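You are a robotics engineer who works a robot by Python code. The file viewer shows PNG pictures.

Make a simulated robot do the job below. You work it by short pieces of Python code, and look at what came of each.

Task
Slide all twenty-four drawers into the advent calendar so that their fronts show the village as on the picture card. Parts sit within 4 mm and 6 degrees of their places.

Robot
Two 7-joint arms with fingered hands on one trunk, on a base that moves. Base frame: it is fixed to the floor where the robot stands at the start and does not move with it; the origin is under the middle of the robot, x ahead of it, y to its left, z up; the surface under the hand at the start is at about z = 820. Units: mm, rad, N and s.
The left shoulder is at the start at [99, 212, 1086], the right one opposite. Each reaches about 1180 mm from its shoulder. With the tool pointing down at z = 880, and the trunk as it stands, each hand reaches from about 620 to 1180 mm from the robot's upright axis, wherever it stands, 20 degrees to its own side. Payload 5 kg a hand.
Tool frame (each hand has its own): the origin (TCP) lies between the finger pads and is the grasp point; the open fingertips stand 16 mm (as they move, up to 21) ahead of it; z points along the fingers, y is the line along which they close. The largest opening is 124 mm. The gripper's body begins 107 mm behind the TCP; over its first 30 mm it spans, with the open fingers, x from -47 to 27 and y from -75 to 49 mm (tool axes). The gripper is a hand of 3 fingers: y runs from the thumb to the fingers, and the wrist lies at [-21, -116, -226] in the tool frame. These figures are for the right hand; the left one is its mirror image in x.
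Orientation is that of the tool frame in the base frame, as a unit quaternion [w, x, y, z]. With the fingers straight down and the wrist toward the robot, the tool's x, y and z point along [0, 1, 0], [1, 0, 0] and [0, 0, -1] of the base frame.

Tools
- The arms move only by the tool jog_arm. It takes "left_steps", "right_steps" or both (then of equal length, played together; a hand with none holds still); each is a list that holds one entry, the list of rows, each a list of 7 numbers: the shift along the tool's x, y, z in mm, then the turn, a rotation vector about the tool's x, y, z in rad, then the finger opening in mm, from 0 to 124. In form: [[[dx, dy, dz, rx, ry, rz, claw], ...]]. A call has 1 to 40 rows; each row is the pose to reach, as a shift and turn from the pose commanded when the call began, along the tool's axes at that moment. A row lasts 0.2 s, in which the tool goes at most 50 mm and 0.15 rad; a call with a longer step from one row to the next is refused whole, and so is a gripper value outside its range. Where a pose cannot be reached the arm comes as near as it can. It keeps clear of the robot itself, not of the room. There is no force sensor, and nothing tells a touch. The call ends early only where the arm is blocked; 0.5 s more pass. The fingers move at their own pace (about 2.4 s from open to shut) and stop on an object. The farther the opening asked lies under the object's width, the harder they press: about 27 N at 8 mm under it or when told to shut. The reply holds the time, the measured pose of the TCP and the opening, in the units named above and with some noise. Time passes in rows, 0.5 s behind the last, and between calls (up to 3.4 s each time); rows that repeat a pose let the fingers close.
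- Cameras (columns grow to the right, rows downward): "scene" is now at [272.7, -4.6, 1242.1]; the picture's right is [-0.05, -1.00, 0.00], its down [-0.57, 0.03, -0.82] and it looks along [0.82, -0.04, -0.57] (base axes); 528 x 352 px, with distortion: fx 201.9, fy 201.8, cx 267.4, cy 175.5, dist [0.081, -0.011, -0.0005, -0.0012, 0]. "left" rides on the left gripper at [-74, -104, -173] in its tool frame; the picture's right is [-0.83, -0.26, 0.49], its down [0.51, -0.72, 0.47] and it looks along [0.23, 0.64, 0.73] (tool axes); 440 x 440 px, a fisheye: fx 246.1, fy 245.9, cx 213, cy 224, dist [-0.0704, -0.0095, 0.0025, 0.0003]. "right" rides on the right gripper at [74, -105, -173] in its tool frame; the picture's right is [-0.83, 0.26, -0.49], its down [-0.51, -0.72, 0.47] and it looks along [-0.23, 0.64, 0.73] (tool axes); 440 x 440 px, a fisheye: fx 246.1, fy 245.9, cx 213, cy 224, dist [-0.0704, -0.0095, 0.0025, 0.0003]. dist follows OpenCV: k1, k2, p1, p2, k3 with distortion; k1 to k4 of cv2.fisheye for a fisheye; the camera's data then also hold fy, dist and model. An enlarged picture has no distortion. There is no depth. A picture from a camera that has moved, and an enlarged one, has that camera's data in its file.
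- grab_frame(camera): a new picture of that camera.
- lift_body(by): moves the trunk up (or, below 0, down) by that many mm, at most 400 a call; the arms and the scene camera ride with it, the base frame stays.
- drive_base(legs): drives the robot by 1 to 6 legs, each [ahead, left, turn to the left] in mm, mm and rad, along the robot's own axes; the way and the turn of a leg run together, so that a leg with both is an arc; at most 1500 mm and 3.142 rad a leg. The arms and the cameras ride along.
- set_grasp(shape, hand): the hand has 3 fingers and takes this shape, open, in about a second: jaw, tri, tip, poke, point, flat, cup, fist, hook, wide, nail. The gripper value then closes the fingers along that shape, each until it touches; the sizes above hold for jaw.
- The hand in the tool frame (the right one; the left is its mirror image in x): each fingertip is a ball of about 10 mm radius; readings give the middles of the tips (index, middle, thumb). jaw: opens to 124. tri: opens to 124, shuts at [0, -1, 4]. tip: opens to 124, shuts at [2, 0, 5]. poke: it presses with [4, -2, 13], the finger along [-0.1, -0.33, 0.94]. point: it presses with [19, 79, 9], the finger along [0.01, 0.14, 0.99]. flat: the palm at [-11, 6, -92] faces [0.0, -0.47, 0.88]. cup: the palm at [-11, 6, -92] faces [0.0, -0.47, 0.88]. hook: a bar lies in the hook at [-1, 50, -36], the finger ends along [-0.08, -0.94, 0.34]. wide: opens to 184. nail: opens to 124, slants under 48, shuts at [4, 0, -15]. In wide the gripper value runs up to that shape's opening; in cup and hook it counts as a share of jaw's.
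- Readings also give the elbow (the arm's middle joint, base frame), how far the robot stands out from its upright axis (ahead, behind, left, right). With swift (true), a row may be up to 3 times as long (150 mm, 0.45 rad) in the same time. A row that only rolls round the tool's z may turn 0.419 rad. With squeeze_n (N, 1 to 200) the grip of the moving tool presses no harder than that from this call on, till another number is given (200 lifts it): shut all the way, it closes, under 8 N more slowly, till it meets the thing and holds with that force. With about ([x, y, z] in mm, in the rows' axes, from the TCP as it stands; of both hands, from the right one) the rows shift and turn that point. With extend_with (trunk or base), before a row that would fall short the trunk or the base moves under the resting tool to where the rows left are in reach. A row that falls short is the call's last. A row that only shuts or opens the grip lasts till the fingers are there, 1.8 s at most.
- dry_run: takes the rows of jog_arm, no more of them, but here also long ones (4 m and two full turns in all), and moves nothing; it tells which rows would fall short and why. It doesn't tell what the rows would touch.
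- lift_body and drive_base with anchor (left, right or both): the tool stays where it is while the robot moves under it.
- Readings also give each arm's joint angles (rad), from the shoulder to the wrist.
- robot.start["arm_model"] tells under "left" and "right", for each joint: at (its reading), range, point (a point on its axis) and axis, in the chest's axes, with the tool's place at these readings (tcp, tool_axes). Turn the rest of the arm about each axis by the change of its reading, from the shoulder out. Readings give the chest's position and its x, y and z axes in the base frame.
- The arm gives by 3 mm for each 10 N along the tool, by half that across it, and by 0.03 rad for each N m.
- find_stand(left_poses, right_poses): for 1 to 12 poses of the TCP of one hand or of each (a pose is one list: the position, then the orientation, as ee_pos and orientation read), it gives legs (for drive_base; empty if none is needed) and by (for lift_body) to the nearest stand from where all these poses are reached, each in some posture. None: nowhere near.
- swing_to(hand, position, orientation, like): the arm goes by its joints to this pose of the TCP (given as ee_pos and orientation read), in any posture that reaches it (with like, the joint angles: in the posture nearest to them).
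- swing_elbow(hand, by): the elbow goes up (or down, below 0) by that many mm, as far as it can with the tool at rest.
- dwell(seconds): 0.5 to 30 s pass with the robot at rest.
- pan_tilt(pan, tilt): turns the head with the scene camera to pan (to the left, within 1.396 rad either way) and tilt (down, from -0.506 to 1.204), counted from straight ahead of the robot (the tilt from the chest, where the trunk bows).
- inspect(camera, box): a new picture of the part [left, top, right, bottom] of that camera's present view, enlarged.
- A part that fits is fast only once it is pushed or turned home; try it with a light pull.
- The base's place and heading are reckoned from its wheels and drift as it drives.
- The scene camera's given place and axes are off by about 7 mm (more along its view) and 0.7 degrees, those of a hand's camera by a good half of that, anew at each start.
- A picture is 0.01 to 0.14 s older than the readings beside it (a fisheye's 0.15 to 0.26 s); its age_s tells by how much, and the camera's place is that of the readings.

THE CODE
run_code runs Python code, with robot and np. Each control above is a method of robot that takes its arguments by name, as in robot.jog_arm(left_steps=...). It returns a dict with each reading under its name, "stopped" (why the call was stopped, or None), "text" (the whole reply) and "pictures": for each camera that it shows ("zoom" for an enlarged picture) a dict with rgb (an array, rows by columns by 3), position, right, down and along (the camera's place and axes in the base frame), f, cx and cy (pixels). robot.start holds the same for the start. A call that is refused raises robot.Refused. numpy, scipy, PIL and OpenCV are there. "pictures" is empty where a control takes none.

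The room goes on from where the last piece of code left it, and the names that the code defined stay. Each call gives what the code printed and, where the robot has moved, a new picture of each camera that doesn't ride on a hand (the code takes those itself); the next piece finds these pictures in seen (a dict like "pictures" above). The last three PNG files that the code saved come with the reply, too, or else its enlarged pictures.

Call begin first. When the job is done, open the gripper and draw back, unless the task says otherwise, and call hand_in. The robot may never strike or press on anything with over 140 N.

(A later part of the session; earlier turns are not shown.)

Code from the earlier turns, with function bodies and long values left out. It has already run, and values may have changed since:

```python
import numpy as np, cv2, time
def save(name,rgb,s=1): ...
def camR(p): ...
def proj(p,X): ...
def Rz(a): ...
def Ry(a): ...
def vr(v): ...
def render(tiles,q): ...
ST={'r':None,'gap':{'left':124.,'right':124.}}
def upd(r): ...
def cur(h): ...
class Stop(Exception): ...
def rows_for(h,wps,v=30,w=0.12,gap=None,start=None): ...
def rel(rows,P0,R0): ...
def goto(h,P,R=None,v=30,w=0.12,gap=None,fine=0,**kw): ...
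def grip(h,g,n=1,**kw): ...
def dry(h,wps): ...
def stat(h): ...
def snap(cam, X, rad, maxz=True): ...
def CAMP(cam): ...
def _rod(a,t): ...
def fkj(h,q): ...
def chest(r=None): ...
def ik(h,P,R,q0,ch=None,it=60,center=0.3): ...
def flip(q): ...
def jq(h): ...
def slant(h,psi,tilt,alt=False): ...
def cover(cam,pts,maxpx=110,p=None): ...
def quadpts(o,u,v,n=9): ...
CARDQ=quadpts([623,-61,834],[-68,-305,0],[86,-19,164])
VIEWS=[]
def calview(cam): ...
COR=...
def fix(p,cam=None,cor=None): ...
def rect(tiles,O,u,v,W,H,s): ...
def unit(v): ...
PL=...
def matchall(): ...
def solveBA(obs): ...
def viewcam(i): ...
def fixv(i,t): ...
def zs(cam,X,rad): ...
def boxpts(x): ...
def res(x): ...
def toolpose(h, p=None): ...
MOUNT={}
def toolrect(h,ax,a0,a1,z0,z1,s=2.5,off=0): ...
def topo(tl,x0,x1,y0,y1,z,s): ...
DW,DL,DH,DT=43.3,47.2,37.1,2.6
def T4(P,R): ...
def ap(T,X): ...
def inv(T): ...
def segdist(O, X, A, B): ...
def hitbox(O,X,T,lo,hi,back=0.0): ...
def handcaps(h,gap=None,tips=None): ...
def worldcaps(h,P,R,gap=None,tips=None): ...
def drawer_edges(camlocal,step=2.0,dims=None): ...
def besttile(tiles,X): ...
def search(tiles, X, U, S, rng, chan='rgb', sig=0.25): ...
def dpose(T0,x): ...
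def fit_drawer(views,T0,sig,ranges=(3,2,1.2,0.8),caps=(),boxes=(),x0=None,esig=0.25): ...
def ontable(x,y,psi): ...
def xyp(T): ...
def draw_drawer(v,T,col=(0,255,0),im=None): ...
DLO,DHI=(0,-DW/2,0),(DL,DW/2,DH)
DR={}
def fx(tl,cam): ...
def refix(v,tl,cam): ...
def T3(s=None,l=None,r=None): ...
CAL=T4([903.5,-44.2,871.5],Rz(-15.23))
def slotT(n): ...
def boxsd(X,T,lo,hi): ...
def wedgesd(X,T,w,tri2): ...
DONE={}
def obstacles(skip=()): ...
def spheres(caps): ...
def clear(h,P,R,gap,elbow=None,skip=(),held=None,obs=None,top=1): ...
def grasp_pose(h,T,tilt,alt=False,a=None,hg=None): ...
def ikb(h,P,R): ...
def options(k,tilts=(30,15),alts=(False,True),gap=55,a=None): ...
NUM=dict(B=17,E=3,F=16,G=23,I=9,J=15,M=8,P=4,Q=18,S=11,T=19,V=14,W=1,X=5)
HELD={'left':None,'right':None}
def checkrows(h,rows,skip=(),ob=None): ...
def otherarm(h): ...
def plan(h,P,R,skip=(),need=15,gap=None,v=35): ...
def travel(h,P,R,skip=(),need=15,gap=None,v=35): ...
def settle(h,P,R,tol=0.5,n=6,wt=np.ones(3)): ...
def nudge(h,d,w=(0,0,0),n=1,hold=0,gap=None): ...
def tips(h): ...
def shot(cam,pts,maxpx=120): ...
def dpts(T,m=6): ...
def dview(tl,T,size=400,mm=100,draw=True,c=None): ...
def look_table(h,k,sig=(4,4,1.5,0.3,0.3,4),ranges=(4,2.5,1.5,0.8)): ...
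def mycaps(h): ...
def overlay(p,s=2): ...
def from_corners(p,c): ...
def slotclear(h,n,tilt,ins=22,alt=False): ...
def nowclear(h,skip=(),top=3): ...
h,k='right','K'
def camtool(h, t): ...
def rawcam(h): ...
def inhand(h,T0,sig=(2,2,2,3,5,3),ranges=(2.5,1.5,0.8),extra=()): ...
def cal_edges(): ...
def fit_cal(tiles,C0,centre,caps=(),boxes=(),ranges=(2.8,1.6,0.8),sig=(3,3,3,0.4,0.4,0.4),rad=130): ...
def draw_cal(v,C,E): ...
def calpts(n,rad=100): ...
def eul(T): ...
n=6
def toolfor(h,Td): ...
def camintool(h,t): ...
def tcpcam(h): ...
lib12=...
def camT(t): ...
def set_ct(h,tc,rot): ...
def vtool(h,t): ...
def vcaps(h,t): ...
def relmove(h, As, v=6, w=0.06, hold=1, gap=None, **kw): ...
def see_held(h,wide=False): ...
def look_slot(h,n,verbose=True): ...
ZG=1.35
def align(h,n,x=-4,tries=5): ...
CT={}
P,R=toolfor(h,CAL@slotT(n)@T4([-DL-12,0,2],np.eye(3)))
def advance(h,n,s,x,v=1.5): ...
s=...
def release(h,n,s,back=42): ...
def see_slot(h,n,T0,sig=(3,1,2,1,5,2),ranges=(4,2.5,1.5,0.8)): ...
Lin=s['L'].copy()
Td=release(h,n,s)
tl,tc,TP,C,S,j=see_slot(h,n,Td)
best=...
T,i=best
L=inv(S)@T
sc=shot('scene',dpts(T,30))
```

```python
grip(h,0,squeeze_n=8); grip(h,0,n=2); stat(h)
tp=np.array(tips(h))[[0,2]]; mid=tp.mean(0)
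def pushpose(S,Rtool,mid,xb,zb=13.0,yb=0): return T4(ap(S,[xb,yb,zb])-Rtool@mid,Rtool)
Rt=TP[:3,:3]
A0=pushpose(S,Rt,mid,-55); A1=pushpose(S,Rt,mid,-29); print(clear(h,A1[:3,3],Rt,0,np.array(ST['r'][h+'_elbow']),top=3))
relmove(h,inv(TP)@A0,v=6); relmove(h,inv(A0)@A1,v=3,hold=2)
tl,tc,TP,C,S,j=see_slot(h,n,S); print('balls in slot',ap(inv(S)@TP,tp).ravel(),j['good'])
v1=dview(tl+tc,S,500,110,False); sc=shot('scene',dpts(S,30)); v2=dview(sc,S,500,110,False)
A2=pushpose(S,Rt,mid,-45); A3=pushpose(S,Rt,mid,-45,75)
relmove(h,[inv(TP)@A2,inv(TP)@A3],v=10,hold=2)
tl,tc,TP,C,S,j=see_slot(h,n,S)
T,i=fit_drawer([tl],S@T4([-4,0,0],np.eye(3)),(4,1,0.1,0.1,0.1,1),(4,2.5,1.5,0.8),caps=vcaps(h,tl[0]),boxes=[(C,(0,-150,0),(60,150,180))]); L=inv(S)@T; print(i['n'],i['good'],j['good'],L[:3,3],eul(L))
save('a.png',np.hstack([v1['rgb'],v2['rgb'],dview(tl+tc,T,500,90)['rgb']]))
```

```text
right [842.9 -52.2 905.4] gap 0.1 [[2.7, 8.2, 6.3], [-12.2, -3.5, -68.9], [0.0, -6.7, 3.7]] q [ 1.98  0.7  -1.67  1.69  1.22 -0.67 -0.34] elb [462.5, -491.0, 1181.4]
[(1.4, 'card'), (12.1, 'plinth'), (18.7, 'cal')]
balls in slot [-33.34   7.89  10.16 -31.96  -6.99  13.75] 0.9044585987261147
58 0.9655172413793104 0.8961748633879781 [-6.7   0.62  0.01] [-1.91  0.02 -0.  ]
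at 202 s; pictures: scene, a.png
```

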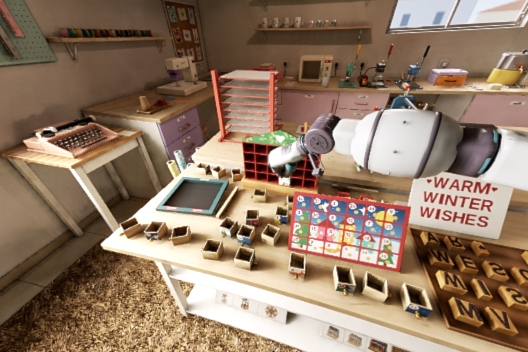

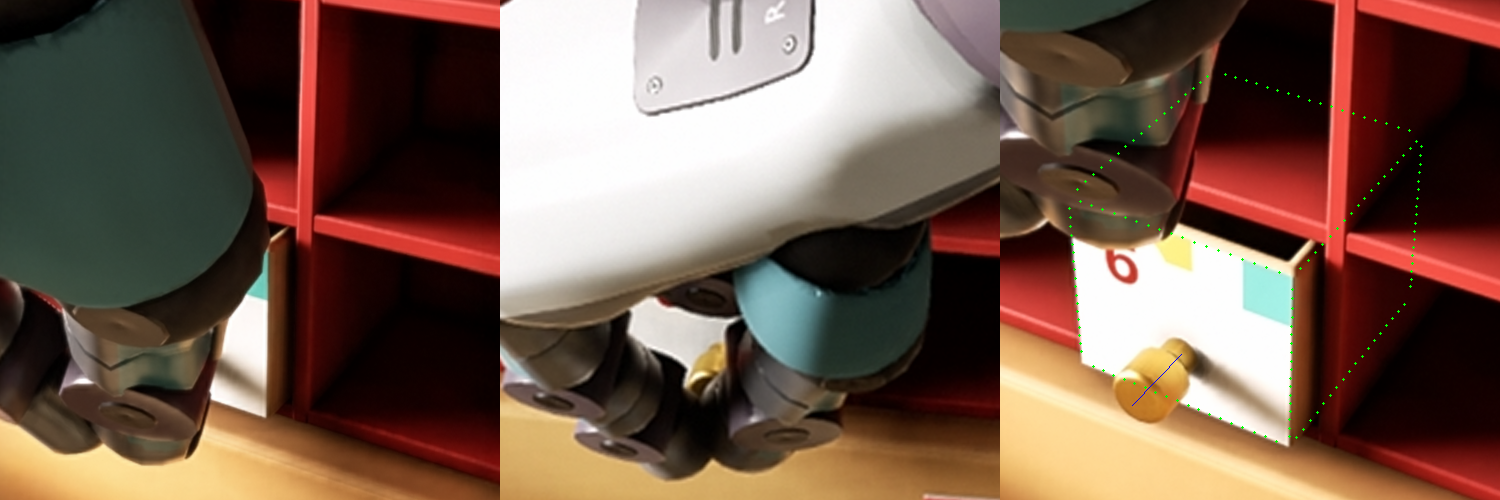

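```python
r=upd(robot.swing_elbow(hand=h,by=70)); stat(h); print(r['stopped'])
def locate(h,n):
    robot.dwell(seconds=0.5); tc=shot(h,calpts(n,105),200); TP=vtool(h,tc[0]); cen=slotT(n)[:3,3]+[0,0,20]; bx=[(CAL@slotT(n),(-28,-DW/2,0),DHI)]
    C,j=fit_cal(tc,CAL,cen,caps=vcaps(h,tc[0]),boxes=bx)
    if j['good']<0.6:
        for d in((0,2.5,0),(0,-2.5,0),(0,0,2.5),(0,0,-2.5)):
            C2,j2=fit_cal(tc,CAL@T4(d,np.eye(3)),cen,caps=vcaps(h,tc[0]),boxes=bx); j2['x'][:3]+=d
            if j2['good']>j['good']: C,j=C2,j2
    if j['good']<0.5 or j['n']<40: print('POOR CAL FIT',j['good'],j['n']); raise Stop()
    return TP,C@slotT(n),C,j,tc
def depth(h,n):
    TP,S,C,j,tc=locate(h,n); tl=shot(h,dpts(S,9),150); best=None
    for x in(0,-4,-9):
        T,i=fit_drawer([tl],S@T4([x,0,0],np.eye(3)),(3,0.7,0.1,0.1,0.1,1),(3,2,1.2,0.8),caps=vcaps(h,tl[0]),boxes=[(C,(2.5,-150,0),(60,150,180))])
        E=i['E']; m=np.abs(E[:,0])<0.01; sc=(i['wt']*np.exp(-0.5*(i['e']/0.3)**2))[m].sum()
        if best is None or sc>best[0]: best=(sc,T,i)
    sc,T,i=best; L=inv(S)@T; print(f'  depth of {n}: front {L[:3,3]} yaw {eul(L)[0]:.1f} score {sc:.0f}/{i["n"]} cal {j["x"][:3]} {j["good"]:.2f}')
    return L,dview(tl+tc,T,450,90),TP,S
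TP,S,C,j,tc=locate(h,n)
relmove(h,[inv(TP)@pushpose(S,Rt,mid,-45),inv(TP)@pushpose(S,Rt,mid,-36)],v=8); print(nowclear(h))
TP,S,C,j,tc=locate(h,n); print('balls',ap(inv(S)@TP,mid))
relmove(h,inv(TP)@pushpose(S,Rt,mid,-25.0),v=2,hold=2)
TP,S,C,j,tc=locate(h,n); print('balls',ap(inv(S)@TP,mid),j['x']); print(nowclear(h))
relmove(h,[inv(TP)@pushpose(S,Rt,mid,-42),inv(TP)@pushpose(S,Rt,mid,-42,85)],v=10)
L,v,TP,S=depth(h,n); sc=shot('scene',dpts(S,30))
save('a.png',np.hstack([v['rgb'],dview(sc,S,450,110,False)['rgb']]))
```

```text
right [854.7 -59.6 953.6] gap 0.1 [[4.3, 7.3, 5.6], [-13.1, -3.6, -70.3], [-1.3, -8.1, 4.2]] q [ 2.24  0.67 -1.92  1.67  1.41 -0.56 -0.34] elb [466.2, -481.8, 1270.3]
None
[(6.4, 'card'), (18.3, 'plinth'), (24.3, 'dT')]
balls [-36.99   1.5   13.65]
balls [-24.93  -1.37  12.04] [ 0.04  0.65 -1.11  0.25 -0.29  0.05]
[(-1.2, 'card'), (7.3, 'plinth'), (11.7, 'cal')]
  depth of 6: front [-0.53  0.05 -0.  ] yaw -1.3 score 56/73 cal [-0.43  0.52  0.04] 0.90
at 214 s; pictures: scene, a.png
```

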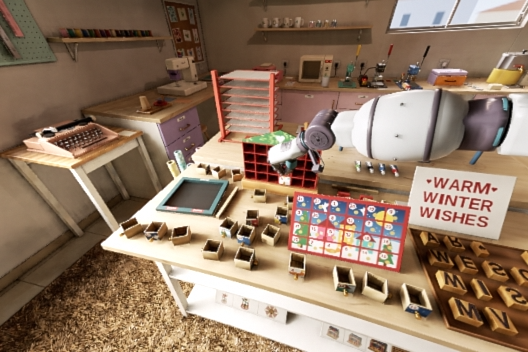

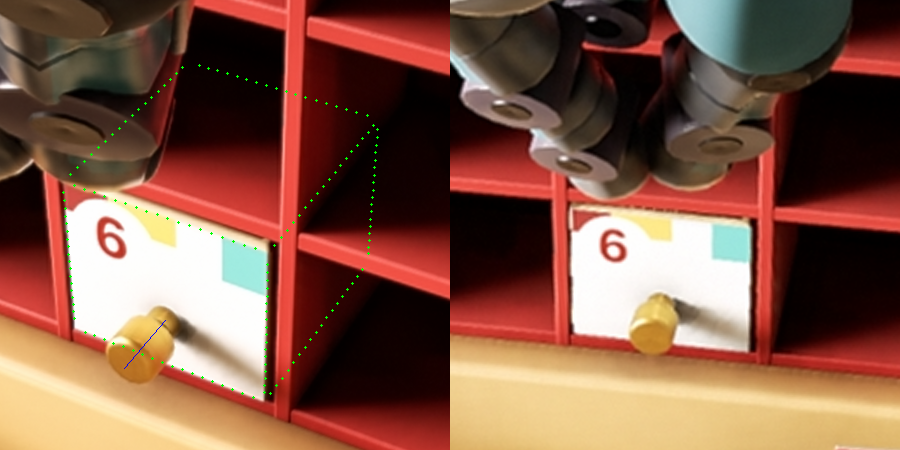

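```python
DONE[6]=L[0,3]
src=open('lib8.py').read().replace("(p(80,-112,-185),p(80,-112,-185),25),(p(0,-85,-170),p(80,-112,-185),13)","(p(78,-115,-188),p(78,-115,-188),20),(p(0,-85,-170),p(78,-115,-188),12)"); open('lib8.py','w').write(src); exec(src)
PARK={'left':(np.array([600,520,1180.]),slant('left',10,30)),'right':(np.array([640,-480,1180.]),slant('right',-15,30))}
def park(h): return travel(h,*PARK[h],need=25)
print(park('right')); robot.dwell(seconds=0.5)
O_,u_,v_,W_,H_=PL['card']; CREF=rect([fixv(19,t) for t in VIEWS[19]['card']],O_,u_,v_,W_,H_,2)
def cardshift():
    O_,u_,v_,W_,H_=PL['card']; im=rect(shot('scene',CARDQ,140),O_,u_,v_,W_,H_,2); g=lambda a:cv2.cvtColor(a,cv2.COLOR_RGB2GRAY); out=[]
    for x in(70,470):
        c=cv2.matchTemplate(g(im),g(CREF)[90:330,x:x+140],cv2.TM_CCOEFF_NORMED); _,mx,_,(a,b)=cv2.minMaxLoc(c); out.append(((a-x)/2,(b-90)/2,round(mx,2)))
    return out
print('card',cardshift())
def face(tl,T,s=5): return rect(tl,ap(T,[0,DW/2+3,-3]),-T[:3,1],T[:3,2],DW+6,DH+6,s)
ims=[face(shot('left',dpts(DR[k]),80),DR[k]) for k in 'ACDL']+[face(shot('right',dpts(DR[k]),80),DR[k]) for k in 'RU']
save('a.png',np.hstack(ims))
```

```text
(36.7, 'cal')
card [(0.0, -0.5, 0.99), (0.0, -0.5, 0.99)]
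at 221 s; pictures: scene, a.png
```

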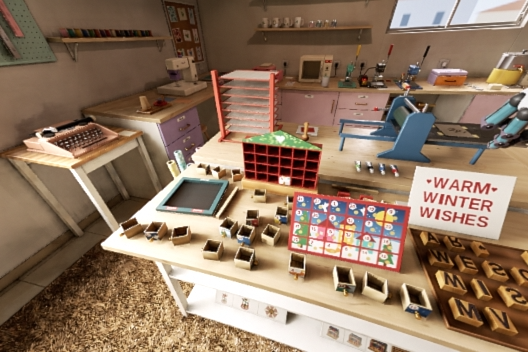

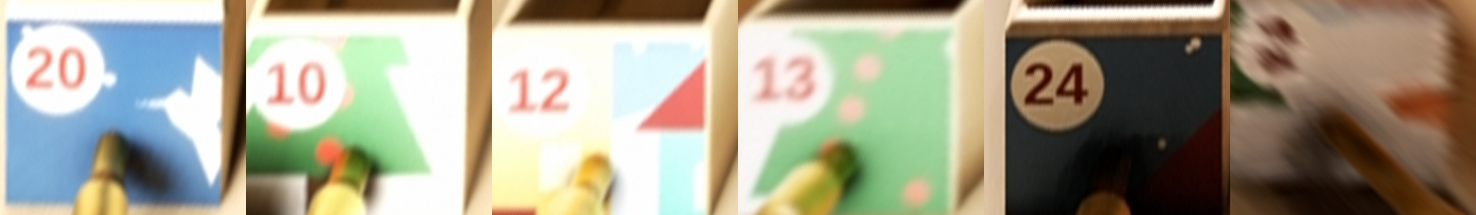

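```python
lib13 = r'''
def pushpose(S,Rtool,mid,xb,zb=12.5,yb=0): return T4(ap(S,[xb,yb,zb])-Rtool@mid,Rtool)
def toolfor(h,Td): A=Td@inv(HELD[h]); return A[:3,3],A[:3,:3]
def nowclear(h,skip=(),top=2):
    P,R=cur(h); return clear(h,P,R,ST['r'][h+'_finger_gap'],np.array(ST['r'][h+'_elbow']),skip=skip,held=HELD[h],top=top)
def locate(h,n):
    robot.dwell(seconds=0.5); tc=shot(h,calpts(n,105),200); TP=vtool(h,tc[0]); cen=slotT(n)[:3,3]+[0,0,20]; bx=[(CAL@slotT(n),(-28,-DW/2,0),DHI)]
    C,j=fit_cal(tc,CAL,cen,caps=vcaps(h,tc[0]),boxes=bx)
    if j['good']<0.6:
        for d in((0,2.5,0),(0,-2.5,0),(0,0,2.5),(0,0,-2.5)):
            C2,j2=fit_cal(tc,CAL@T4(d,np.eye(3)),cen,caps=vcaps(h,tc[0]),boxes=bx); j2['x'][:3]+=d
            if j2['good']>j['good']: C,j=C2,j2
    if j['good']<0.45 or j['n']<40: print('POOR CAL FIT',j['good'],j['n']); raise Stop()
    return TP,C@slotT(n),C,j,tc
def depth(h,n):
    TP,S,C,j,tc=locate(h,n); tl=shot(h,dpts(S,9),150); best=None
    for x in(0,-4,-9):
        T,i=fit_drawer([tl],S@T4([x,0,0],np.eye(3)),(3,0.7,0.1,0.1,0.1,1),(3,2,1.2,0.8),caps=vcaps(h,tl[0]),boxes=[(C,(2.5,-150,0),(60,150,180))])
        E=i['E']; m=np.abs(E[:,0])<0.01; sc=(i['wt']*np.exp(-0.5*(i['e']/0.3)**2))[m].sum()
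        if best is None or sc>best[0]: best=(sc,T,i)
    sc,T,i=best; L=inv(S)@T; print(f'  depth of {n}: front {L[:3,3]} yaw {eul(L)[0]:.1f} score {sc:.0f}/{i["n"]} cal {j["x"][:3]} {j["good"]:.2f}')
    return L,dview(tl+tc,T,400,90),TP,S
def see_table(h,k):
    robot.dwell(seconds=0.5); tl=shot(h,dpts(DR[k],8),140); TP=vtool(h,tl[0]); bx=[(DR[j],DLO,DHI) for j in DR if j!=k]
    T,i=fit_drawer([tl],DR[k],(4,4,1.5,0.3,0.3,4),(4,2.5,1.5,0.8),caps=vcaps(h,tl[0]),boxes=bx)
    if i['good']<0.7:
        for d in((3,0),(-3,0),(0,3),(0,-3)):
            T2,i2=fit_drawer([tl],DR[k],(4,4,1.5,0.3,0.3,4),(3,2,1.2,0.8),caps=vcaps(h,tl[0]),boxes=bx,x0=[d[0],d[1],0,0,0,0])
            if i2['score']>i['score']: T,i=T2,i2
    print(f"  table {k}: {i['x']} {i['n']} {i['good']:.2f}")
    if i['good']<0.6: save('a.png',dview(tl,T,500,140)['rgb']); print('POOR FIT'); raise Stop()
    return T,i,tl,TP
def pick(h,k,Gl,gap=54,hover=45,force=12,lift=50,show=False):
    # Gl: tool pose in the drawer's frame
    A=DR[k]@Gl; print('  travel',travel(h,A[:3,3]+[0,0,hover+15],A[:3,:3],gap=gap,v=30,need=22))
    goto(h,A[:3,3]+[0,0,hover],A[:3,:3],v=8)
    T,i,tl,TP=see_table(h,k); A=T@Gl; v0=dview(tl,T,400,100)
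    DR[k]=ontable(*xyp(T)); c=clear(h,A[:3,3],A[:3,:3],gap,np.array(ST['r'][h+'_elbow'])-[0,0,20],skip=('d'+k,'k'+k),top=2); print('  clear at grasp',c)
    if c[0][0]<0: raise Stop()
    up=T4([0,0,20],np.eye(3))
    relmove(h,inv(TP)@up@A,v=8); robot.dwell(seconds=0.5)
    tl=shot(h,dpts(T,8),150); TP=vtool(h,tl[0]); T2,i=fit_drawer([tl],T,(1.5,1.5,1.5,0.3,0.3,1),(3,1.8,1.0,0.8),caps=vcaps(h,tl[0]),boxes=[(DR[j],DLO,DHI) for j in DR if j!=k])
    if i['good']<0.6: print('POOR FIT low',i['x'],i['good']); save('a.png',dview(tl,T2,500,140)['rgb']); raise Stop()
    relmove(h,inv(TP)@T2@Gl,v=5,hold=2)
    grip(h,0,squeeze_n=force); grip(h,0,n=2); g=ST['r'][h+'_finger_gap']
    HELD[h]=inv(Gl); DR.pop(k); P,R=cur(h)
    relmove(h,T4(R.T@[0,0,lift],np.eye(3)),v=10); robot.dwell(seconds=0.5)
    T,i,tl,TP=see_held(h,True); HELD[h]=inv(TP)@T
    print(f"  lifted: gap {g} {ST['r'][h+'_finger_gap']} fit {i['x']} {i['good']:.2f} ypr {eul(T)} tips {ap(inv(HELD[h]),np.array(tips(h)))[[0,2]].ravel()}")
    v1=dview(tl,T,400,100); PIC[:]=[v0['rgb'],v1['rgb']]
    if i['good']<0.55: save('a.png',np.hstack(PIC)); print('POOR FIT held'); raise Stop()
PIC=[]
def side(h,tilt,alt=False,a=None,hg=None,dy=0):
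    P,R=grasp_pose(h,np.eye(4),tilt,alt,a,hg); return T4(P+[0,dy,0],R)
def approach(h,n):
    P,R=toolfor(h,CAL@slotT(n)@T4([-DL-32,0,14],np.eye(3))); print('  travel',travel(h,P,R,v=30,need=20))
    P,R=toolfor(h,CAL@slotT(n)@T4([-DL-13,0,2.5],np.eye(3))); goto(h,P,R,v=6); robot.dwell(seconds=0.5)
def advance(h,n,s,x,v=1.5):
    relmove(h,inv(s['TP'])@s['S']@T4([x-DL,0,ZG],np.eye(3))@inv(inv(s['TP'])@s['T']),v=v,hold=2); return look_slot(h,n)
def insert(h,n,ins=23):
    s=align(h,n); H0=HELD[h].copy()
    s=advance(h,n,s,4.5); rear=ap(s['L'],[DL,0,0])
    if rear[0]<2.3 or np.abs(eul(s['L'])).max()>3: print('DID NOT ENTER'); save('a.png',s['v']['rgb'],1.5); relmove(h,T4(s['TP'][:3,:3].T@(-7*s['S'][:3,0]),np.eye(3)),v=2); raise Stop()
    s=advance(h,n,s,ins,v=3); rear=ap(s['L'],[DL,0,0])
    if rear[0]<ins-3.5: print('SHORT'); save('a.png',s['v']['rgb'],1.5); raise Stop()
    return s
XB={'left':-24.0,'right':-24.0}
def finish(h,n,s,pg=3):
    grip(h,50); grip(h,50,n=1); HELD[h]=None; Rt=s['TP'][:3,:3]
    relmove(h,T4(Rt.T@(-43*s['S'][:3,0]),np.eye(3)),v=7)
    grip(h,pg,squeeze_n=8); grip(h,pg,n=1); push(h,n,s['L'][0,3])
def push(h,n,front=-25):
    mid=np.array(tips(h))[[0,2]].mean(0); xb=XB[h]
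    for it in range(3):
        TP,S,C,j,tc=locate(h,n); Rt=TP[:3,:3]; b=ap(inv(S)@TP,mid)
        A0=pushpose(S,Rt,mid,min(b[0],front-31)); A1=pushpose(S,Rt,mid,xb-7)
        c=clear(h,A1[:3,3]+7*S[:3,0],Rt,3,np.array(ST['r'][h+'_elbow'])-[0,0,10],skip=('knob%d'%n,))
        if c[0]<0: print('PUSH CLEARANCE',c); raise Stop()
        relmove(h,inv(TP)@A0,v=8,hold=0); relmove(h,inv(A0)@A1,v=3.5)
        TP,S,C,j,tc=locate(h,n); A2=pushpose(S,Rt,mid,xb); relmove(h,inv(TP)@A2,v=1.8,hold=2)
        relmove(h,[inv(A2)@pushpose(S,Rt,mid,-44),inv(A2)@pushpose(S,Rt,mid,-48,85)],v=10)
        L,v,TP,S=depth(h,n); front=L[0,3]
        if front>-1.3: break
        xb+=min(-front+0.3,4)
    DONE[n]=round(float(front),1); PIC.append(v['rgb']); print('  DONE',n,DONE[n],'xb',xb,'clear',c,'tips',np.array(tips(h))[[0,2]].ravel())
def place(h,n,ins=23):
    approach(h,n); s=insert(h,n,ins); finish(h,n,s); save('a.png',np.hstack(PIC))
def slotclear(h,n,tilt,ins=23,alt=False):
    out=[]; Gl=side(h,tilt,alt); S=CAL@slotT(n); ob=obstacles(('cal','gable','gable2')); R=S[:3,:3]@Gl[:3,:3]
    As=[(S@T4([x,0,1.3],np.eye(3))@Gl,g) for x,g in((-DL-20,43),(-DL+ins,50))]+[(pushpose(S,R,np.array([0,0,5.]),x),3) for x in(-58,-24)]
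    for A,g in As:
        q,e,mg,pts=ikb(h,A[:3,3],R); out.append(clear(h,A[:3,3],R,g,pts[3]-[0,0,50],obs=ob) if e<2 else (-99,'ik'))
    return min(out)
def advise(k,tilts=(22,28,33,38,43)):
    n=NUM[k]
    for h in('left','right'):
        print(k,n,h,[(t,m,c,slotclear(h,n,t)) for h_,alt,t,m,c in options(k,tilts,(False,),gap=53) if h_==h])
'''
open('lib13.py','w').write(lib13); exec(lib13)
src=open('lib12.py').read().replace("        s=look_slot(h,n)\n        if s['i']","        s=look_slot(h,n)\n        if s['i']").replace("def look_slot(h,n,verbose=True):\n","def look_slot(h,n,verbose=True):\n    robot.dwell(seconds=0.5)\n"); open('lib12.py','w').write(src); exec(src)
NUM.update(A=20,C=10,D=12,R=24,U=2)
advise('R',(28,35))
pick('right','R',side('right',33)); save('a.png',np.hstack(PIC))
```

```text
R 24 left [(28, 0.19, (24.4, 'dS'), (92.6, 'plinth')), (35, 0.12, (20.9, 'dS'), (92.4, 'plinth'))]
R 24 right [(28, 0.49, (22.4, 'dS'), (73.1, 'card')), (35, 0.5, (18.9, 'dS'), (68.9, 'card'))]
  travel (40.5, 'dR')
  table R: [-0.98  0.02 -1.83 -0.13  0.94 -0.15] 210 0.70
  clear at grasp [(13.5, 'table'), (19.0, 'dS')]
  lifted: gap 37.9 37.7 fit [ 0.06 -1.45 -0.52 -0.37 -0.09  0.47] 0.80 ypr [62.86  1.11 -0.82] tips [  9.37  30.32  26.85   7.5  -29.27  27.12]
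at 235 s; pictures: scene, a.png
```

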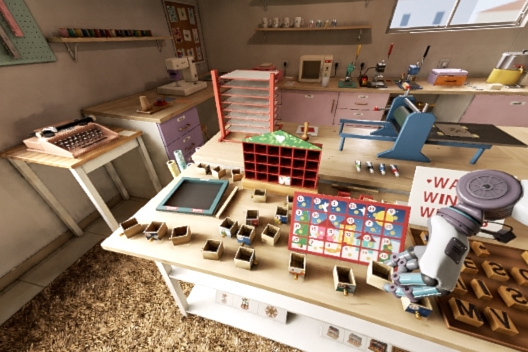

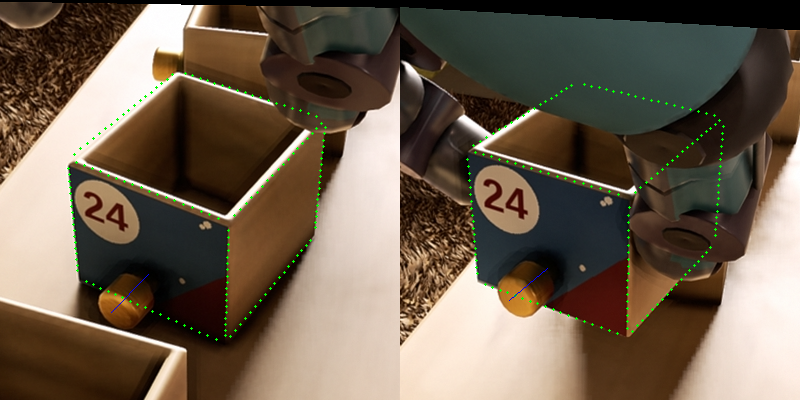

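```python
t=time.time(); place('right',24); print(time.time()-t)
```

```text
travel (32.0, 'cal')
  hand [ 0.03 -0.08 -0.42  0.07 -0.22  0.38] 0.93 | cal [ 0.24  0.54 -1.43] 248 0.86 | rear [-12.     1.04   3.34] ypr [ 0.16  0.29 -0.35]
  hand [ 0.01  0.    0.07  0.05 -0.    0.09] 0.93 | cal [ 0.88 -0.4  -0.56] 257 0.89 | rear [-5.24 -0.23  2.14] ypr [ 0.24 -0.59  0.41]
  hand [ 0.07  0.1  -0.09 -0.03 -0.1  -0.01] 0.93 | cal [ 0.84 -1.52 -1.17] 256 0.83 | rear [-3.95  0.8   2.03] ypr [ 0.27 -0.69 -0.14]
  hand [-0.14 -0.13 -0.03  0.13  0.42  0.08] 0.96 | cal [-0.46  0.82 -1.07] 252 0.85 | rear [-4.19 -0.51 -0.05] ypr [-0.18  1.75  0.02]
  hand [ 0.01  0.04 -0.06  0.08 -0.07 -0.06] 0.93 | cal [ 1.02 -0.47 -0.66] 258 0.87 | rear [-3.62 -0.37  2.25] ypr [-0.23 -0.71  0.22]
  hand [ 0.07 -0.01  0.18 -0.22 -0.22 -0.02] 0.95 | cal [ 0.67 -0.03 -1.53] 257 0.82 | rear [-3.15  0.    2.1 ] ypr [ 0.35 -0.63 -0.09]
  hand [-0.42  0.14 -0.33  0.04  0.27  2.28] 0.86 | cal [ 4.52  0.78 -1.48] 266 0.85 | rear [-0.79  1.08  1.43] ypr [2.96 0.13 0.06]
DID NOT ENTER
Traceback (most recent call last):
  File "code51", line 2, in <module>
    t=time.time(); place('right',24); print(time.time()-t)
                   ~~~~~^^^^^^^^^^^^
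Stop
at 253 s; pictures: scene, a.png
```

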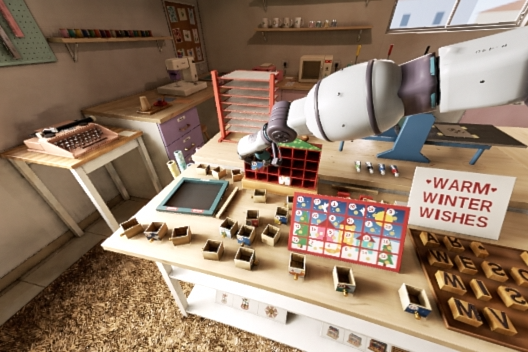

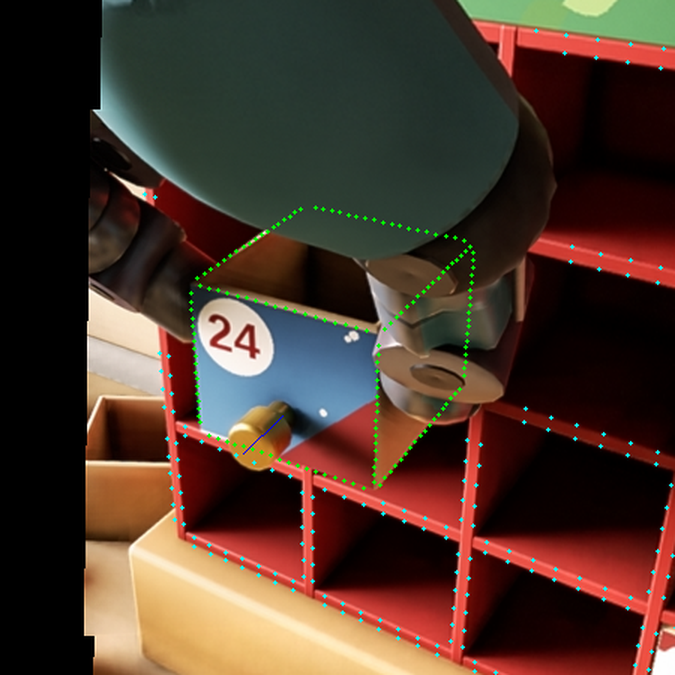

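```python
h,n='right',24
s=look_slot(h,n); print(s['j']['x'])
def scene_cal(occl=True):
    caps=[]
    for hh in('left','right'):
        P,R=cur(hh); caps+=worldcaps(hh,P,R,tips=tips(hh)); w=P+R@[-21*(1 if hh=='right' else -1),-116,-226]; caps.append((w,np.array(ST['r'][hh+'_elbow']),82))
    sc=shot('scene',calpts(8,400),75); C,j=fit_cal(sc,CAL,[0,0,88],caps=caps,sig=(1.5,3,3,0.3,0.3,0.5),rad=400); print('scene cal',j['x'],j['n'],round(j['good'],2)); return C,sc
HELD[h]=inv(s['TP'])@s['T']
relmove(h,T4(s['TP'][:3,:3].T@(-10*s['S'][:3,0]),np.eye(3)),v=3)
s=look_slot(h,n); q0=jq(h)
for a in(0.5,0.5,0.5,0.5,-0.5,-0.5,-0.5,-0.5):
    relmove(h,T4([0,0,0],Ry(a)),hold=2); s=look_slot(h,n,False); Lt=inv(s['S'])@s['TP']@HELD[h]; print(a,(jq(h)-q0)*1000,ap(Lt,[DL,0,0]),eul(Lt))
```

```text
hand [-0.05  0.02 -0.05  0.34  0.18  0.99] 0.92 | cal [ 3.4   0.63 -1.91] 256 0.83 | rear [-5.43 -0.32  0.54] ypr [1.52 0.29 0.34]
[ 3.4   0.63 -1.91  0.07  0.05 -0.68]
  hand [ 0.16  0.03  0.08 -0.21 -0.19  0.01] 0.88 | cal [ 2.81  1.33 -0.73] 243 0.90 | rear [-15.74  -0.49   0.05] ypr [ 1.46  0.71 -0.04]
0.5 [ 0.  0.  0. -2.  2.  0. -1.] [-15.99  -0.54  -0.04] [1.44 0.9  0.18]
0.5 [  0.  -3.  -2. -13.  46.   5. -33.] [-16.12  -0.18  -0.52] [1.32 1.36 0.36]
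0.5 [ 19.  -8. -16. -14.  84.  14. -50.] [-16.09  -0.38  -0.93] [1.43 2.24 0.12]
0.5 [ 18.  -7. -14. -18. 109.  17. -68.] [-17.25  -0.28  -1.07] [1.41 2.3  0.6 ]
-0.5 [ 18.  -5. -12. -13.  84.  19. -50.] [-16.38  -0.17  -0.12] [1.45 2.24 0.63]
-0.5 [ 19.  -7. -14.  -9.  62.  14. -35.] [-15.49  -0.36   0.3 ] [1.38 1.91 0.24]
-0.5 [ 18.  -3. -12.  -6.  35.  14. -14.] [-15.54  -0.29   0.98] [1.41 0.95 0.47]
-0.5 [ 14.   0. -11.   3.   0.  12.  11.] [-15.81  -0.42   0.13] [1.43 0.74 0.53]
at 265 s; pictures: scene, 766_zoom.png, 770_zoom.png, 772_zoom.png
```

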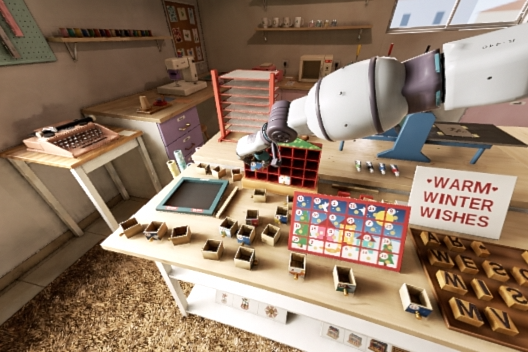

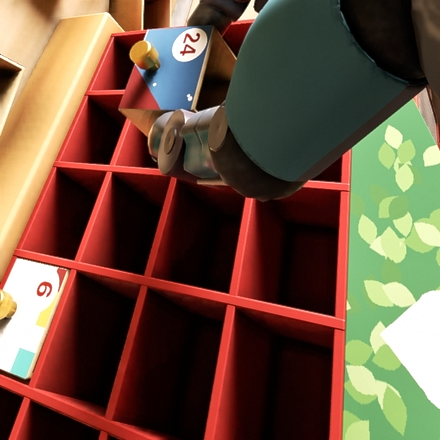

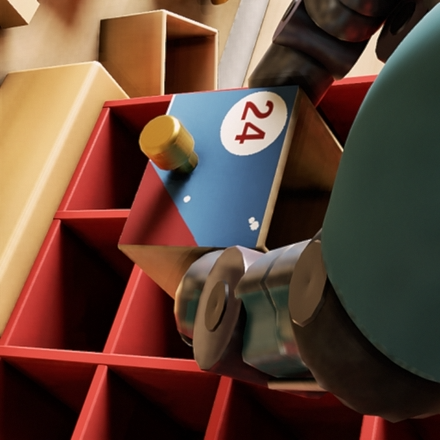

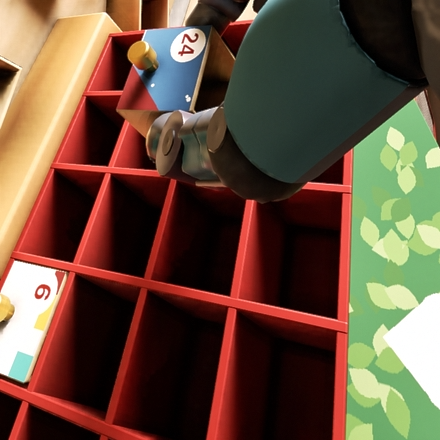

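```python
lib14 = r'''
CLOG=[]
def update_cal(Cs):
    global CAL
    ps=np.mean([ap(C,[0,0,88]) for C in Cs],0); ya=np.mean([eul(C)[0] for C in Cs]); CAL=T4([ps[0],ps[1],871.5],Rz(ya))
def skewpose(s,x,gy,gz,ang=6):
    R=Rz(-s*ang)@Ry(-ang); K=np.array([DL,s*DW/2,0]); return T4(np.array([x,s*(22.85-gy),gz])-R@K,R)
def approach(h,n):
    s=1 if h=='right' else -1
    P,R=toolfor(h,CAL@slotT(n)@skewpose(s,-30,2,16)); print('  travel',travel(h,P,R,v=30,need=20))
    P,R=toolfor(h,CAL@slotT(n)@skewpose(s,-18,2,3)); goto(h,P,R,v=6); relmove(h,T4(R.T@CAL[:3,0]*6,np.eye(3)),v=3)
def insert(h,n,ins=23):
    sg=1 if h=='right' else -1; K=np.array([DL,sg*DW/2,0]); tgt=np.array([-4,sg*20.85,2.0]); Cs=[]
    for it in range(5):
        s=look_slot(h,n,False); k=ap(s['L'],K); a=eul(s['L']); Cs.append(s['C'])
        print(f"  hand {s['i']['x']} {s['i']['good']:.2f} cal {s['j']['x'][:3]} {s['j']['n']} {s['j']['good']:.2f} corner err {k-tgt} ypr {a}")
        if s['i']['good']<0.55 or s['j']['good']<0.5 or s['j']['n']<40: print('POOR FIT'); save('a.png',s['v']['rgb'],1.5); raise Stop()
        HELD[h]=inv(s['TP'])@s['T']; rot=np.abs(a-[-6*sg,-6,0]).max()>1.2
        if it>0 and not rot and np.abs((k-tgt)[1:]).max()<0.9 and -2<(k-tgt)[0]<2: break
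        Lt=skewpose(sg,-4,2,2) if rot else T4(tgt-k,np.eye(3))@s['L']
        mv=lambda L:inv(s['TP'])@s['S']@L@inv(HELD[h])
        relmove(h,[mv(T4([-6,0,0],np.eye(3))@Lt),mv(Lt)],v=3.01,w=0.03)
    else: print('NO ALIGN'); raise Stop()
    mv=lambda L:inv(s['TP'])@s['S']@L@inv(HELD[h]); Rl=s['L'][:3,:3]
    at=lambda x,gy,gz:T4(np.array([x,sg*(22.85-gy),gz])-Rl@K,Rl)
    relmove(h,[mv(at(2.2,2,2)),mv(at(3.2,0.55,0.55)),mv(at(7.2,0.95,0.95))],v=1.6,hold=1)
    s=look_slot(h,n,False); k=ap(s['L'],K); top=ap(s['L'],[DL,-sg*DW/2,DH]); print(f"  entered? corner {k} far corner {top} ypr {eul(s['L'])} slip {s['i']['x']} {s['i']['good']:.2f} cal {s['j']['x'][:3]}")
    if k[0]<4.6: print('DID NOT ENTER'); save('a.png',s['v']['rgb'],1.5); relmove(h,T4(s['TP'][:3,:3].T@(-9*s['S'][:3,0]),np.eye(3)),v=2); raise Stop()
    HELD[h]=inv(s['TP'])@s['T']; mv=lambda L:inv(s['TP'])@s['S']@L@inv(HELD[h]); I=np.eye(3)
    relmove(h,mv(T4([8-DL,0,1.2],I)),v=1.6,w=0.035,hold=1)
    s=look_slot(h,n); rear=ap(s['L'],[DL,0,0])
    if rear[0]<5 or np.abs(eul(s['L'])).max()>4: print('NOT IN'); save('a.png',s['v']['rgb'],1.5); raise Stop()
    HELD[h]=inv(s['TP'])@s['T']; a=eul(s['L']); Rl=s['L'][:3,:3] if np.abs(a).max()<1.2 else I
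    relmove(h,inv(s['TP'])@s['S']@T4(np.array([ins,0,1.2])-Rl@[DL,0,0]+(Rl@[1,0,0]-[1,0,0])*ins/2,Rl)@inv(HELD[h]),v=2.5,hold=1)
    s=look_slot(h,n); rear=ap(s['L'],[DL,0,0]); Cs.append(s['C'])
    if rear[0]<ins-4: print('SHORT'); save('a.png',s['v']['rgb'],1.5); raise Stop()
    CLOG.append((n,xyp(Cs[0]),xyp(Cs[-1])))
    return s
'''
open('lib14.py','w').write(lib14); exec(lib14)
Cs=[look_slot(h,n,False)['C']]; relmove(h,T4(s['TP'][:3,:3].T@(-8*s['S'][:3,0]),np.eye(3)),v=3); s=look_slot(h,n); Cs.append(s['C']); HELD[h]=inv(s['TP'])@s['T']
C,sc=scene_cal(); print(xyp(CAL),[xyp(c) for c in Cs],xyp(C)); update_cal(Cs+[C]); print(xyp(CAL))
P,R=toolfor(h,CAL@slotT(n)@skewpose(1,-18,2,3)); goto(h,P,R,v=6,w=0.05); relmove(h,T4(R.T@CAL[:3,0]*6,np.eye(3)),v=3)
s=insert(h,n); save('a.png',s['v']['rgb'])
```

```text
hand [ 0.    0.24 -0.13 -0.25  0.11 -0.55] 0.92 | cal [ 2.91  0.33 -3.15] 241 0.83 | rear [-23.32  -0.66   0.43] ypr [0.88 0.8  0.31]
scene cal [ 2.36  1.37 -0.12  0.15 -0.43 -0.81] 448 0.76
[903.5  -44.2  -15.23] [array([906.09, -44.07, -15.84]), array([905.55, -44.06, -15.84])] [906.83 -43.46 -16.04]
[905.9  -44.07 -15.91]
  hand [-0.23 -0.19 -0.02  0.13  0.22 -0.01] 0.91 cal [-0.64  1.3  -2.07] 265 0.91 corner err [-7.73 -0.18  3.58] ypr [-6.06 -5.71 -0.32]
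  hand [ 0.38  0.21  0.24 -0.63 -0.26  0.64] 0.94 cal [-0.34  0.54 -0.77] 271 0.94 corner err [ 0.38 -0.62 -1.14] ypr [-5.39 -5.89 -1.  ]
  hand [-0.05 -0.09  0.15  0.03 -0.04 -0.03] 0.95 cal [ 0.8  -0.01 -2.08] 272 0.88 corner err [-0.25 -0.01  0.63] ypr [-5.37 -6.11 -0.94]
  entered? corner [ 6.34 20.12  1.51] far corner [ -2.82 -22.22  38.58] ypr [-7.1  -5.94 -0.23] slip [-0.67 -0.61 -0.37  0.6   0.23 -1.65] 0.94 cal [-0.87 -0.9  -1.26]
  hand [ 0.51 -0.28  0.15 -0.44 -0.83  0.19] 0.92 | cal [ 0.84  1.78 -1.34] 284 0.86 | rear [ 9.49 -1.13  1.72] ypr [-0.   -1.23 -0.4 ]
  hand [-0.11 -0.95 -0.05 -0.33 -0.3  -0.25] 0.99 | cal [-0.27 -0.55 -1.32] 288 0.90 | rear [22.03 -0.93  1.53] ypr [-0.18 -0.22 -0.26]
at 281 s; pictures: scene, a.png
```

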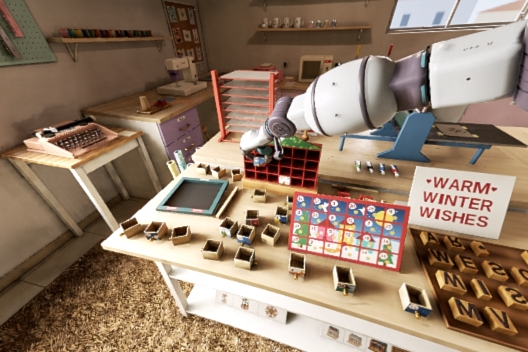

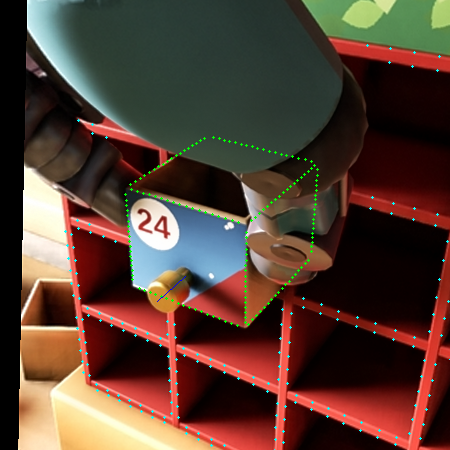

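```python
finish(h,n,s)
P,R=cur(h); goto(h,P-CAL[:3,0]*60+[0,0,20],R,v=20); robot.dwell(seconds=0.5)
TP,S,C,j,tc=locate(h,n); print(j['x'],j['good'])
def frontal(tl,S,s=12,x=0): return rect(tl,ap(S,[x,30,-8]),-S[:3,1],S[:3,2],60,56,s)
a=frontal(shot(h,dpts(S,9),150),S); S6=C@slotT(6); b=frontal(shot(h,dpts(S6,9),150),S6)
save('a.png',np.hstack([PIC[-1],np.zeros((400,10,3),np.uint8)])); save('b.png',np.hstack([a,b]))
```

```text
depth of 24: front [-3.51  0.36  0.01] yaw -1.0 score 63/85 cal [ 0.96  0.03 -0.86] 0.80
  depth of 24: front [-0.13  0.54  0.01] yaw -0.9 score 53/78 cal [-0.75  0.22 -1.52] 0.81
  DONE 24 -0.1 xb -20.185813805318798 clear (8.1, 'cal') tips [  4.2  11.8   4.9  -0.4 -13.2   2.5]
[ 0.64  0.11 -1.03  0.17  0.28  0.11] 0.8171091445427728
at 308 s; pictures: scene, a.png, b.png
```

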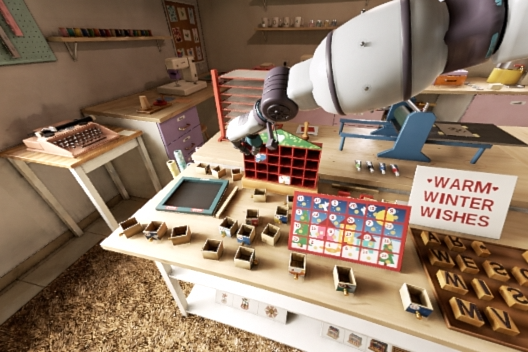

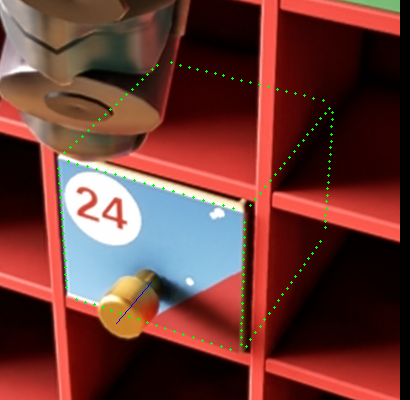

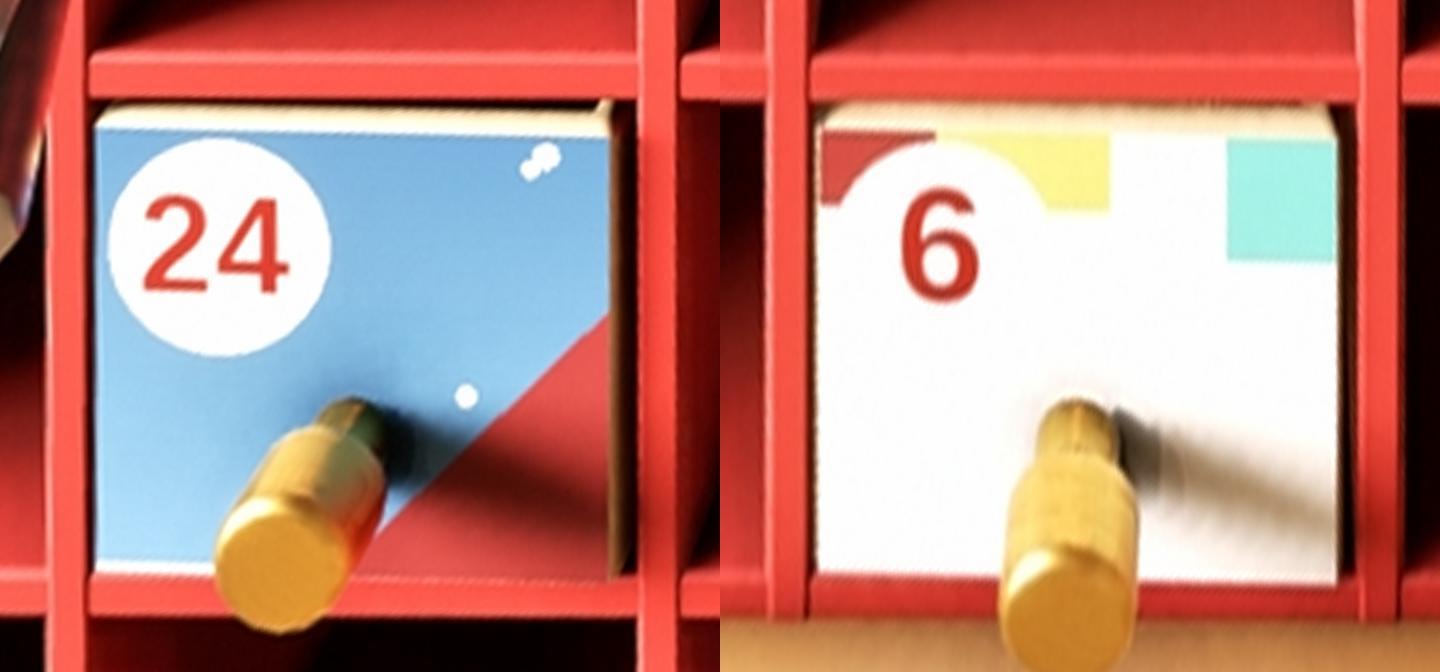

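```python
COR['right'][2]-=2.0; set_ct('right',[3.6,43.2,212.2],[0.3,1.3,1.2])
lib15 = r'''
if 'Y0' not in globals(): Y0={'right':0.1,'left':0.0}
LAM={'left':0.,'right':0.}
def see_held(h,wide=False):
    T0=T4(*cur(h))@HELD[h]; tl=shot(h,dpts(T0,9),150); TP=vtool(h,tl[0]); T0=TP@HELD[h]; d=unit(ap(T0,[5,0,20])-tl[0]['position'])
    T0=T4(-LAM[h]*d,np.eye(3))@T0
    T,i=fit_drawer([tl],T0,(1.5,1.5,1.5,2,3,2),(3.5,2.2,1.3,0.8,0.8) if wide else (1.8,1.2,0.8),caps=vcaps(h,tl[0]))
    if i['good']<0.7:
        T2,i2=fit_drawer([tl],T0,(3,3,3,4,6,4),(5,3.5,2.2,1.3,0.8,0.8),caps=vcaps(h,tl[0]))
        if i2['score']>i['score']: T,i=T2,i2
    i['raw']=T
    if SIDE[h]:
        m=ap(inv(T)@TP,np.array(tips(h))[[0,2]].mean(0)); LAM[h]=float(np.clip((m[1]-Y0[h])/(d@T[:3,1]),-6,6))
    else: LAM[h]=0.
    i['lam']=LAM[h]; return T4(LAM[h]*d,np.eye(3))@T,i,tl,TP
SIDE={'left':True,'right':True}
def armcaps():
    caps=[]
    for hh in('left','right'):
        P,R=cur(hh); caps+=worldcaps(hh,P,R,tips=tips(hh)); w=P+R@[-21*(1 if hh=='right' else -1),-116,-226]; e=np.array(ST['r'][hh+'_elbow']); caps.append((w+unit(e-w)*90,e,82))
    return caps
def scene_check(h,n,s):
    caps=armcaps(); T=CAL@inv(s['C'])@s['T']; sc2=shot('scene',calpts(n,170),90)
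    C,j=fit_cal(sc2,CAL,slotT(n)[:3,3],caps=caps,boxes=[(T,DLO,DHI)],sig=(0.7,3,3,0.15,0.15,0.15),rad=200)
    sc=shot('scene',dpts(T,5),90); T0=C@inv(s['C'])@s['T']
    Ts,i=fit_drawer([sc],T0,(0.05,2,2,0.3,0.05,0.05),(2.5,1.5,0.8),caps=caps)
    print(f"  scene check: shift y {i['x'][1]:.2f} z {i['x'][2]:.2f} ({i['n']},{i['good']:.2f}) cal {j['x'][:3]} ({j['n']},{j['good']:.2f}) lam {LAM[h]:.1f}")
    return i,j
'''
open('lib15.py','w').write(lib15); exec(lib15)
src=open('lib14.py').read().replace("        HELD[h]=inv(s['TP'])@s['T']; rot=","        if it==0 and XCHECK: scene_check(h,n,s)\n        HELD[h]=inv(s['TP'])@s['T']; rot=").replace("{s['i']['good']:.2f} cal {s['j']['x'][:3]} {s['j']['n']}","{s['i']['good']:.2f} lam {LAM[h]:.1f} cal {s['j']['x'][:3]} {s['j']['n']}")
open('lib14.py','w').write(src); _c=CLOG; exec(src); CLOG=_c; XCHECK=True
src=open('lib13.py').read().replace("def finish(h,n,s,pg=3)","def finish(h,n,s,pg=0)").replace("grip(h,pg,squeeze_n=8)","grip(h,pg,squeeze_n=6)").replace("XB={'left':-24.0,'right':-24.0}","XB={'left':-23.5,'right':-23.5}").replace("    HELD[h]=inv(Gl); DR.pop(k)","    HELD[h]=inv(Gl); LAM[h]=0.; DR.pop(k)")
a=src.index("def approach(h,n):"); b=src.index("XB={"); src=src[:a]+src[b:]
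open('lib13.py','w').write(src); exec(src)
advise('D',(28,33,38))
```

```text
D 12 left [(28, 0.28, (16.7, 'kF'), (29.4, 'knob6')), (33, 0.26, (16.7, 'kF'), (29.3, 'knob6')), (38, 0.23, (16.8, 'kF'), (29.1, 'knob6'))]
D 12 right [(28, 0.25, (17.2, 'kF'), (29.4, 'knob6')), (33, 0.2, (17.2, 'kF'), (29.3, 'knob6')), (38, 0.15, (17.1, 'kF'), (29.1, 'knob6'))]
at 308 s; pictures: none, as the robot has not moved
```

```python
print(park('right')); pick('left','D',side('left',30)); save('a.png',np.hstack(PIC)); stat('left')
```

```text
(98.7, 'gable')
  travel (40.5, 'dD')
  table D: [-3.93 -0.08  0.23  0.58  0.02 -0.22] 205 0.75
  clear at grasp [(15.1, 'table'), (19.4, 'kF')]
  lifted: gap 40.1 40.1 fit [ 0.23 -2.37  0.24 -0.99  0.   -0.  ] 0.83 ypr [-98.83  -0.15  -0.05] tips [ 12.96 -29.47  21.45  12.16  29.47  25.24]
left [618.4 189.7 903.9] gap 40.1 [[-0.4, 29.0, 6.1], [13.0, -3.0, -70.5], [0.3, -30.0, 3.3]] q [ 1.64  0.83 -1.18  1.64  2.06 -1.9  -2.56] elb [395.4, 539.6, 1085.5]
at 324 s; pictures: scene, a.png
```

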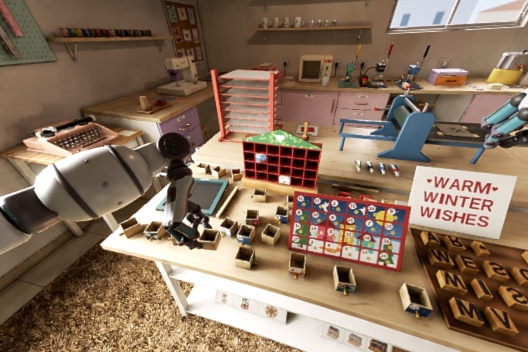

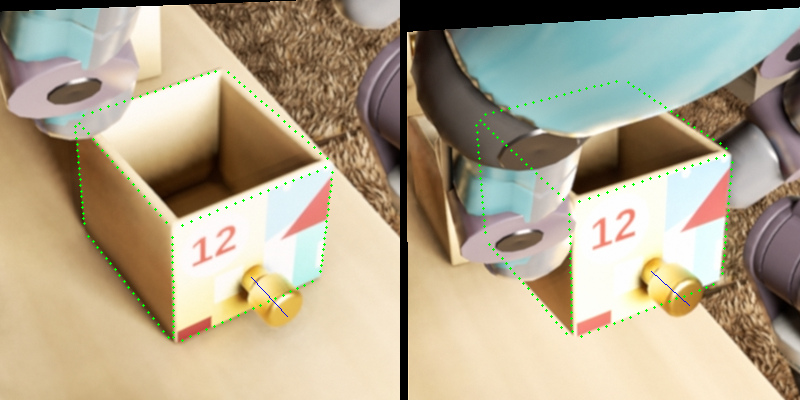

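```python
h,n='left',12
Y0['left']=2.0; LAM[h]=0; HELD[h]=inv(side('left',30))@T4([0,-2.3,0],np.eye(3))
T,i,tl,TP=see_held(h,True); HELD[h]=inv(TP)@T; print(i['x'],i['good'],i['lam'],ap(inv(HELD[h]),np.array(tips(h)))[[0,2]].ravel())
P,R=toolfor(h,CAL@slotT(n)@T4([-DL-30,0,14],np.eye(3))); print(travel(h,P,R,v=30,need=20))
s=look_slot(h,n); HELD[h]=inv(s['TP'])@s['T']; print(s['i']['lam'],s['j']['x'])
i,j=scene_check(h,n,s)
caps=armcaps()[:21]
T=CAL@inv(s['C'])@s['T']; tr=shot('right',calpts(n,200),70); C,j=fit_cal(tr,CAL,slotT(n)[:3,3],caps=caps+vcaps('right',tr[0]),boxes=[(T,DLO,DHI)],rad=250); print('right cam cal',j['x'],j['n'],j['good'])
tr2=shot('right',dpts(T,5),90); T0=C@inv(s['C'])@s['T']; Tr,i=fit_drawer([tr2],T0,(2,0.05,2,0.3,0.3,0.3),(3,2,1.2,0.8),caps=caps); print('right cam drawer',i['x'],i['n'],i['good'])
v=dview(s['tl'],s['T'],500,110); P,R=s['TP'][:3,3],s['TP'][:3,:3]
for t_ in np.array(tips(h))[[0,2]]:
    c=P+R@t_; uv=proj(v,c); cv2.circle(v['rgb'],tuple(map(int,uv)),int(10*v['f']/np.linalg.norm(c-v['position'])),(255,0,0),1)
save('a.png',np.hstack([v['rgb'],dview(tr2,Tr,500,110)['rgb'],dview(shot('scene',dpts(T,25)),T,500,110)['rgb']]))
```

```text
[ 0.43 -0.27  0.17 -0.97 -0.03  0.03] 0.8518518518518519 -0.5534710949929541 [ 10.05 -27.47  23.75   9.29  31.47  27.52]
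(24.2, 'dF')
  hand [ 0.55 -0.41 -1.51  1.36  1.2   1.93] 0.86 | cal [-3.42 -1.2   0.89] 203 0.65 | rear [-29.44   2.88  11.63] ypr [1.83 2.31 1.57]
-2.7440961064578246 [-3.42 -1.2   0.89 -0.1  -0.87  0.22]
  scene check: shift y -1.86 z -0.73 (149,0.72) cal [ 0.26  0.64 -0.38] (391,0.89) lam -2.7
right cam cal [ 3.98  8.32 -4.97  0.25 -0.86  0.33] 614 0.16286644951140064
right cam drawer [-0.66  0.    0.69 -0.   -1.22 -5.01] 126 0.5634920634920635
at 328 s; pictures: scene, a.png
```

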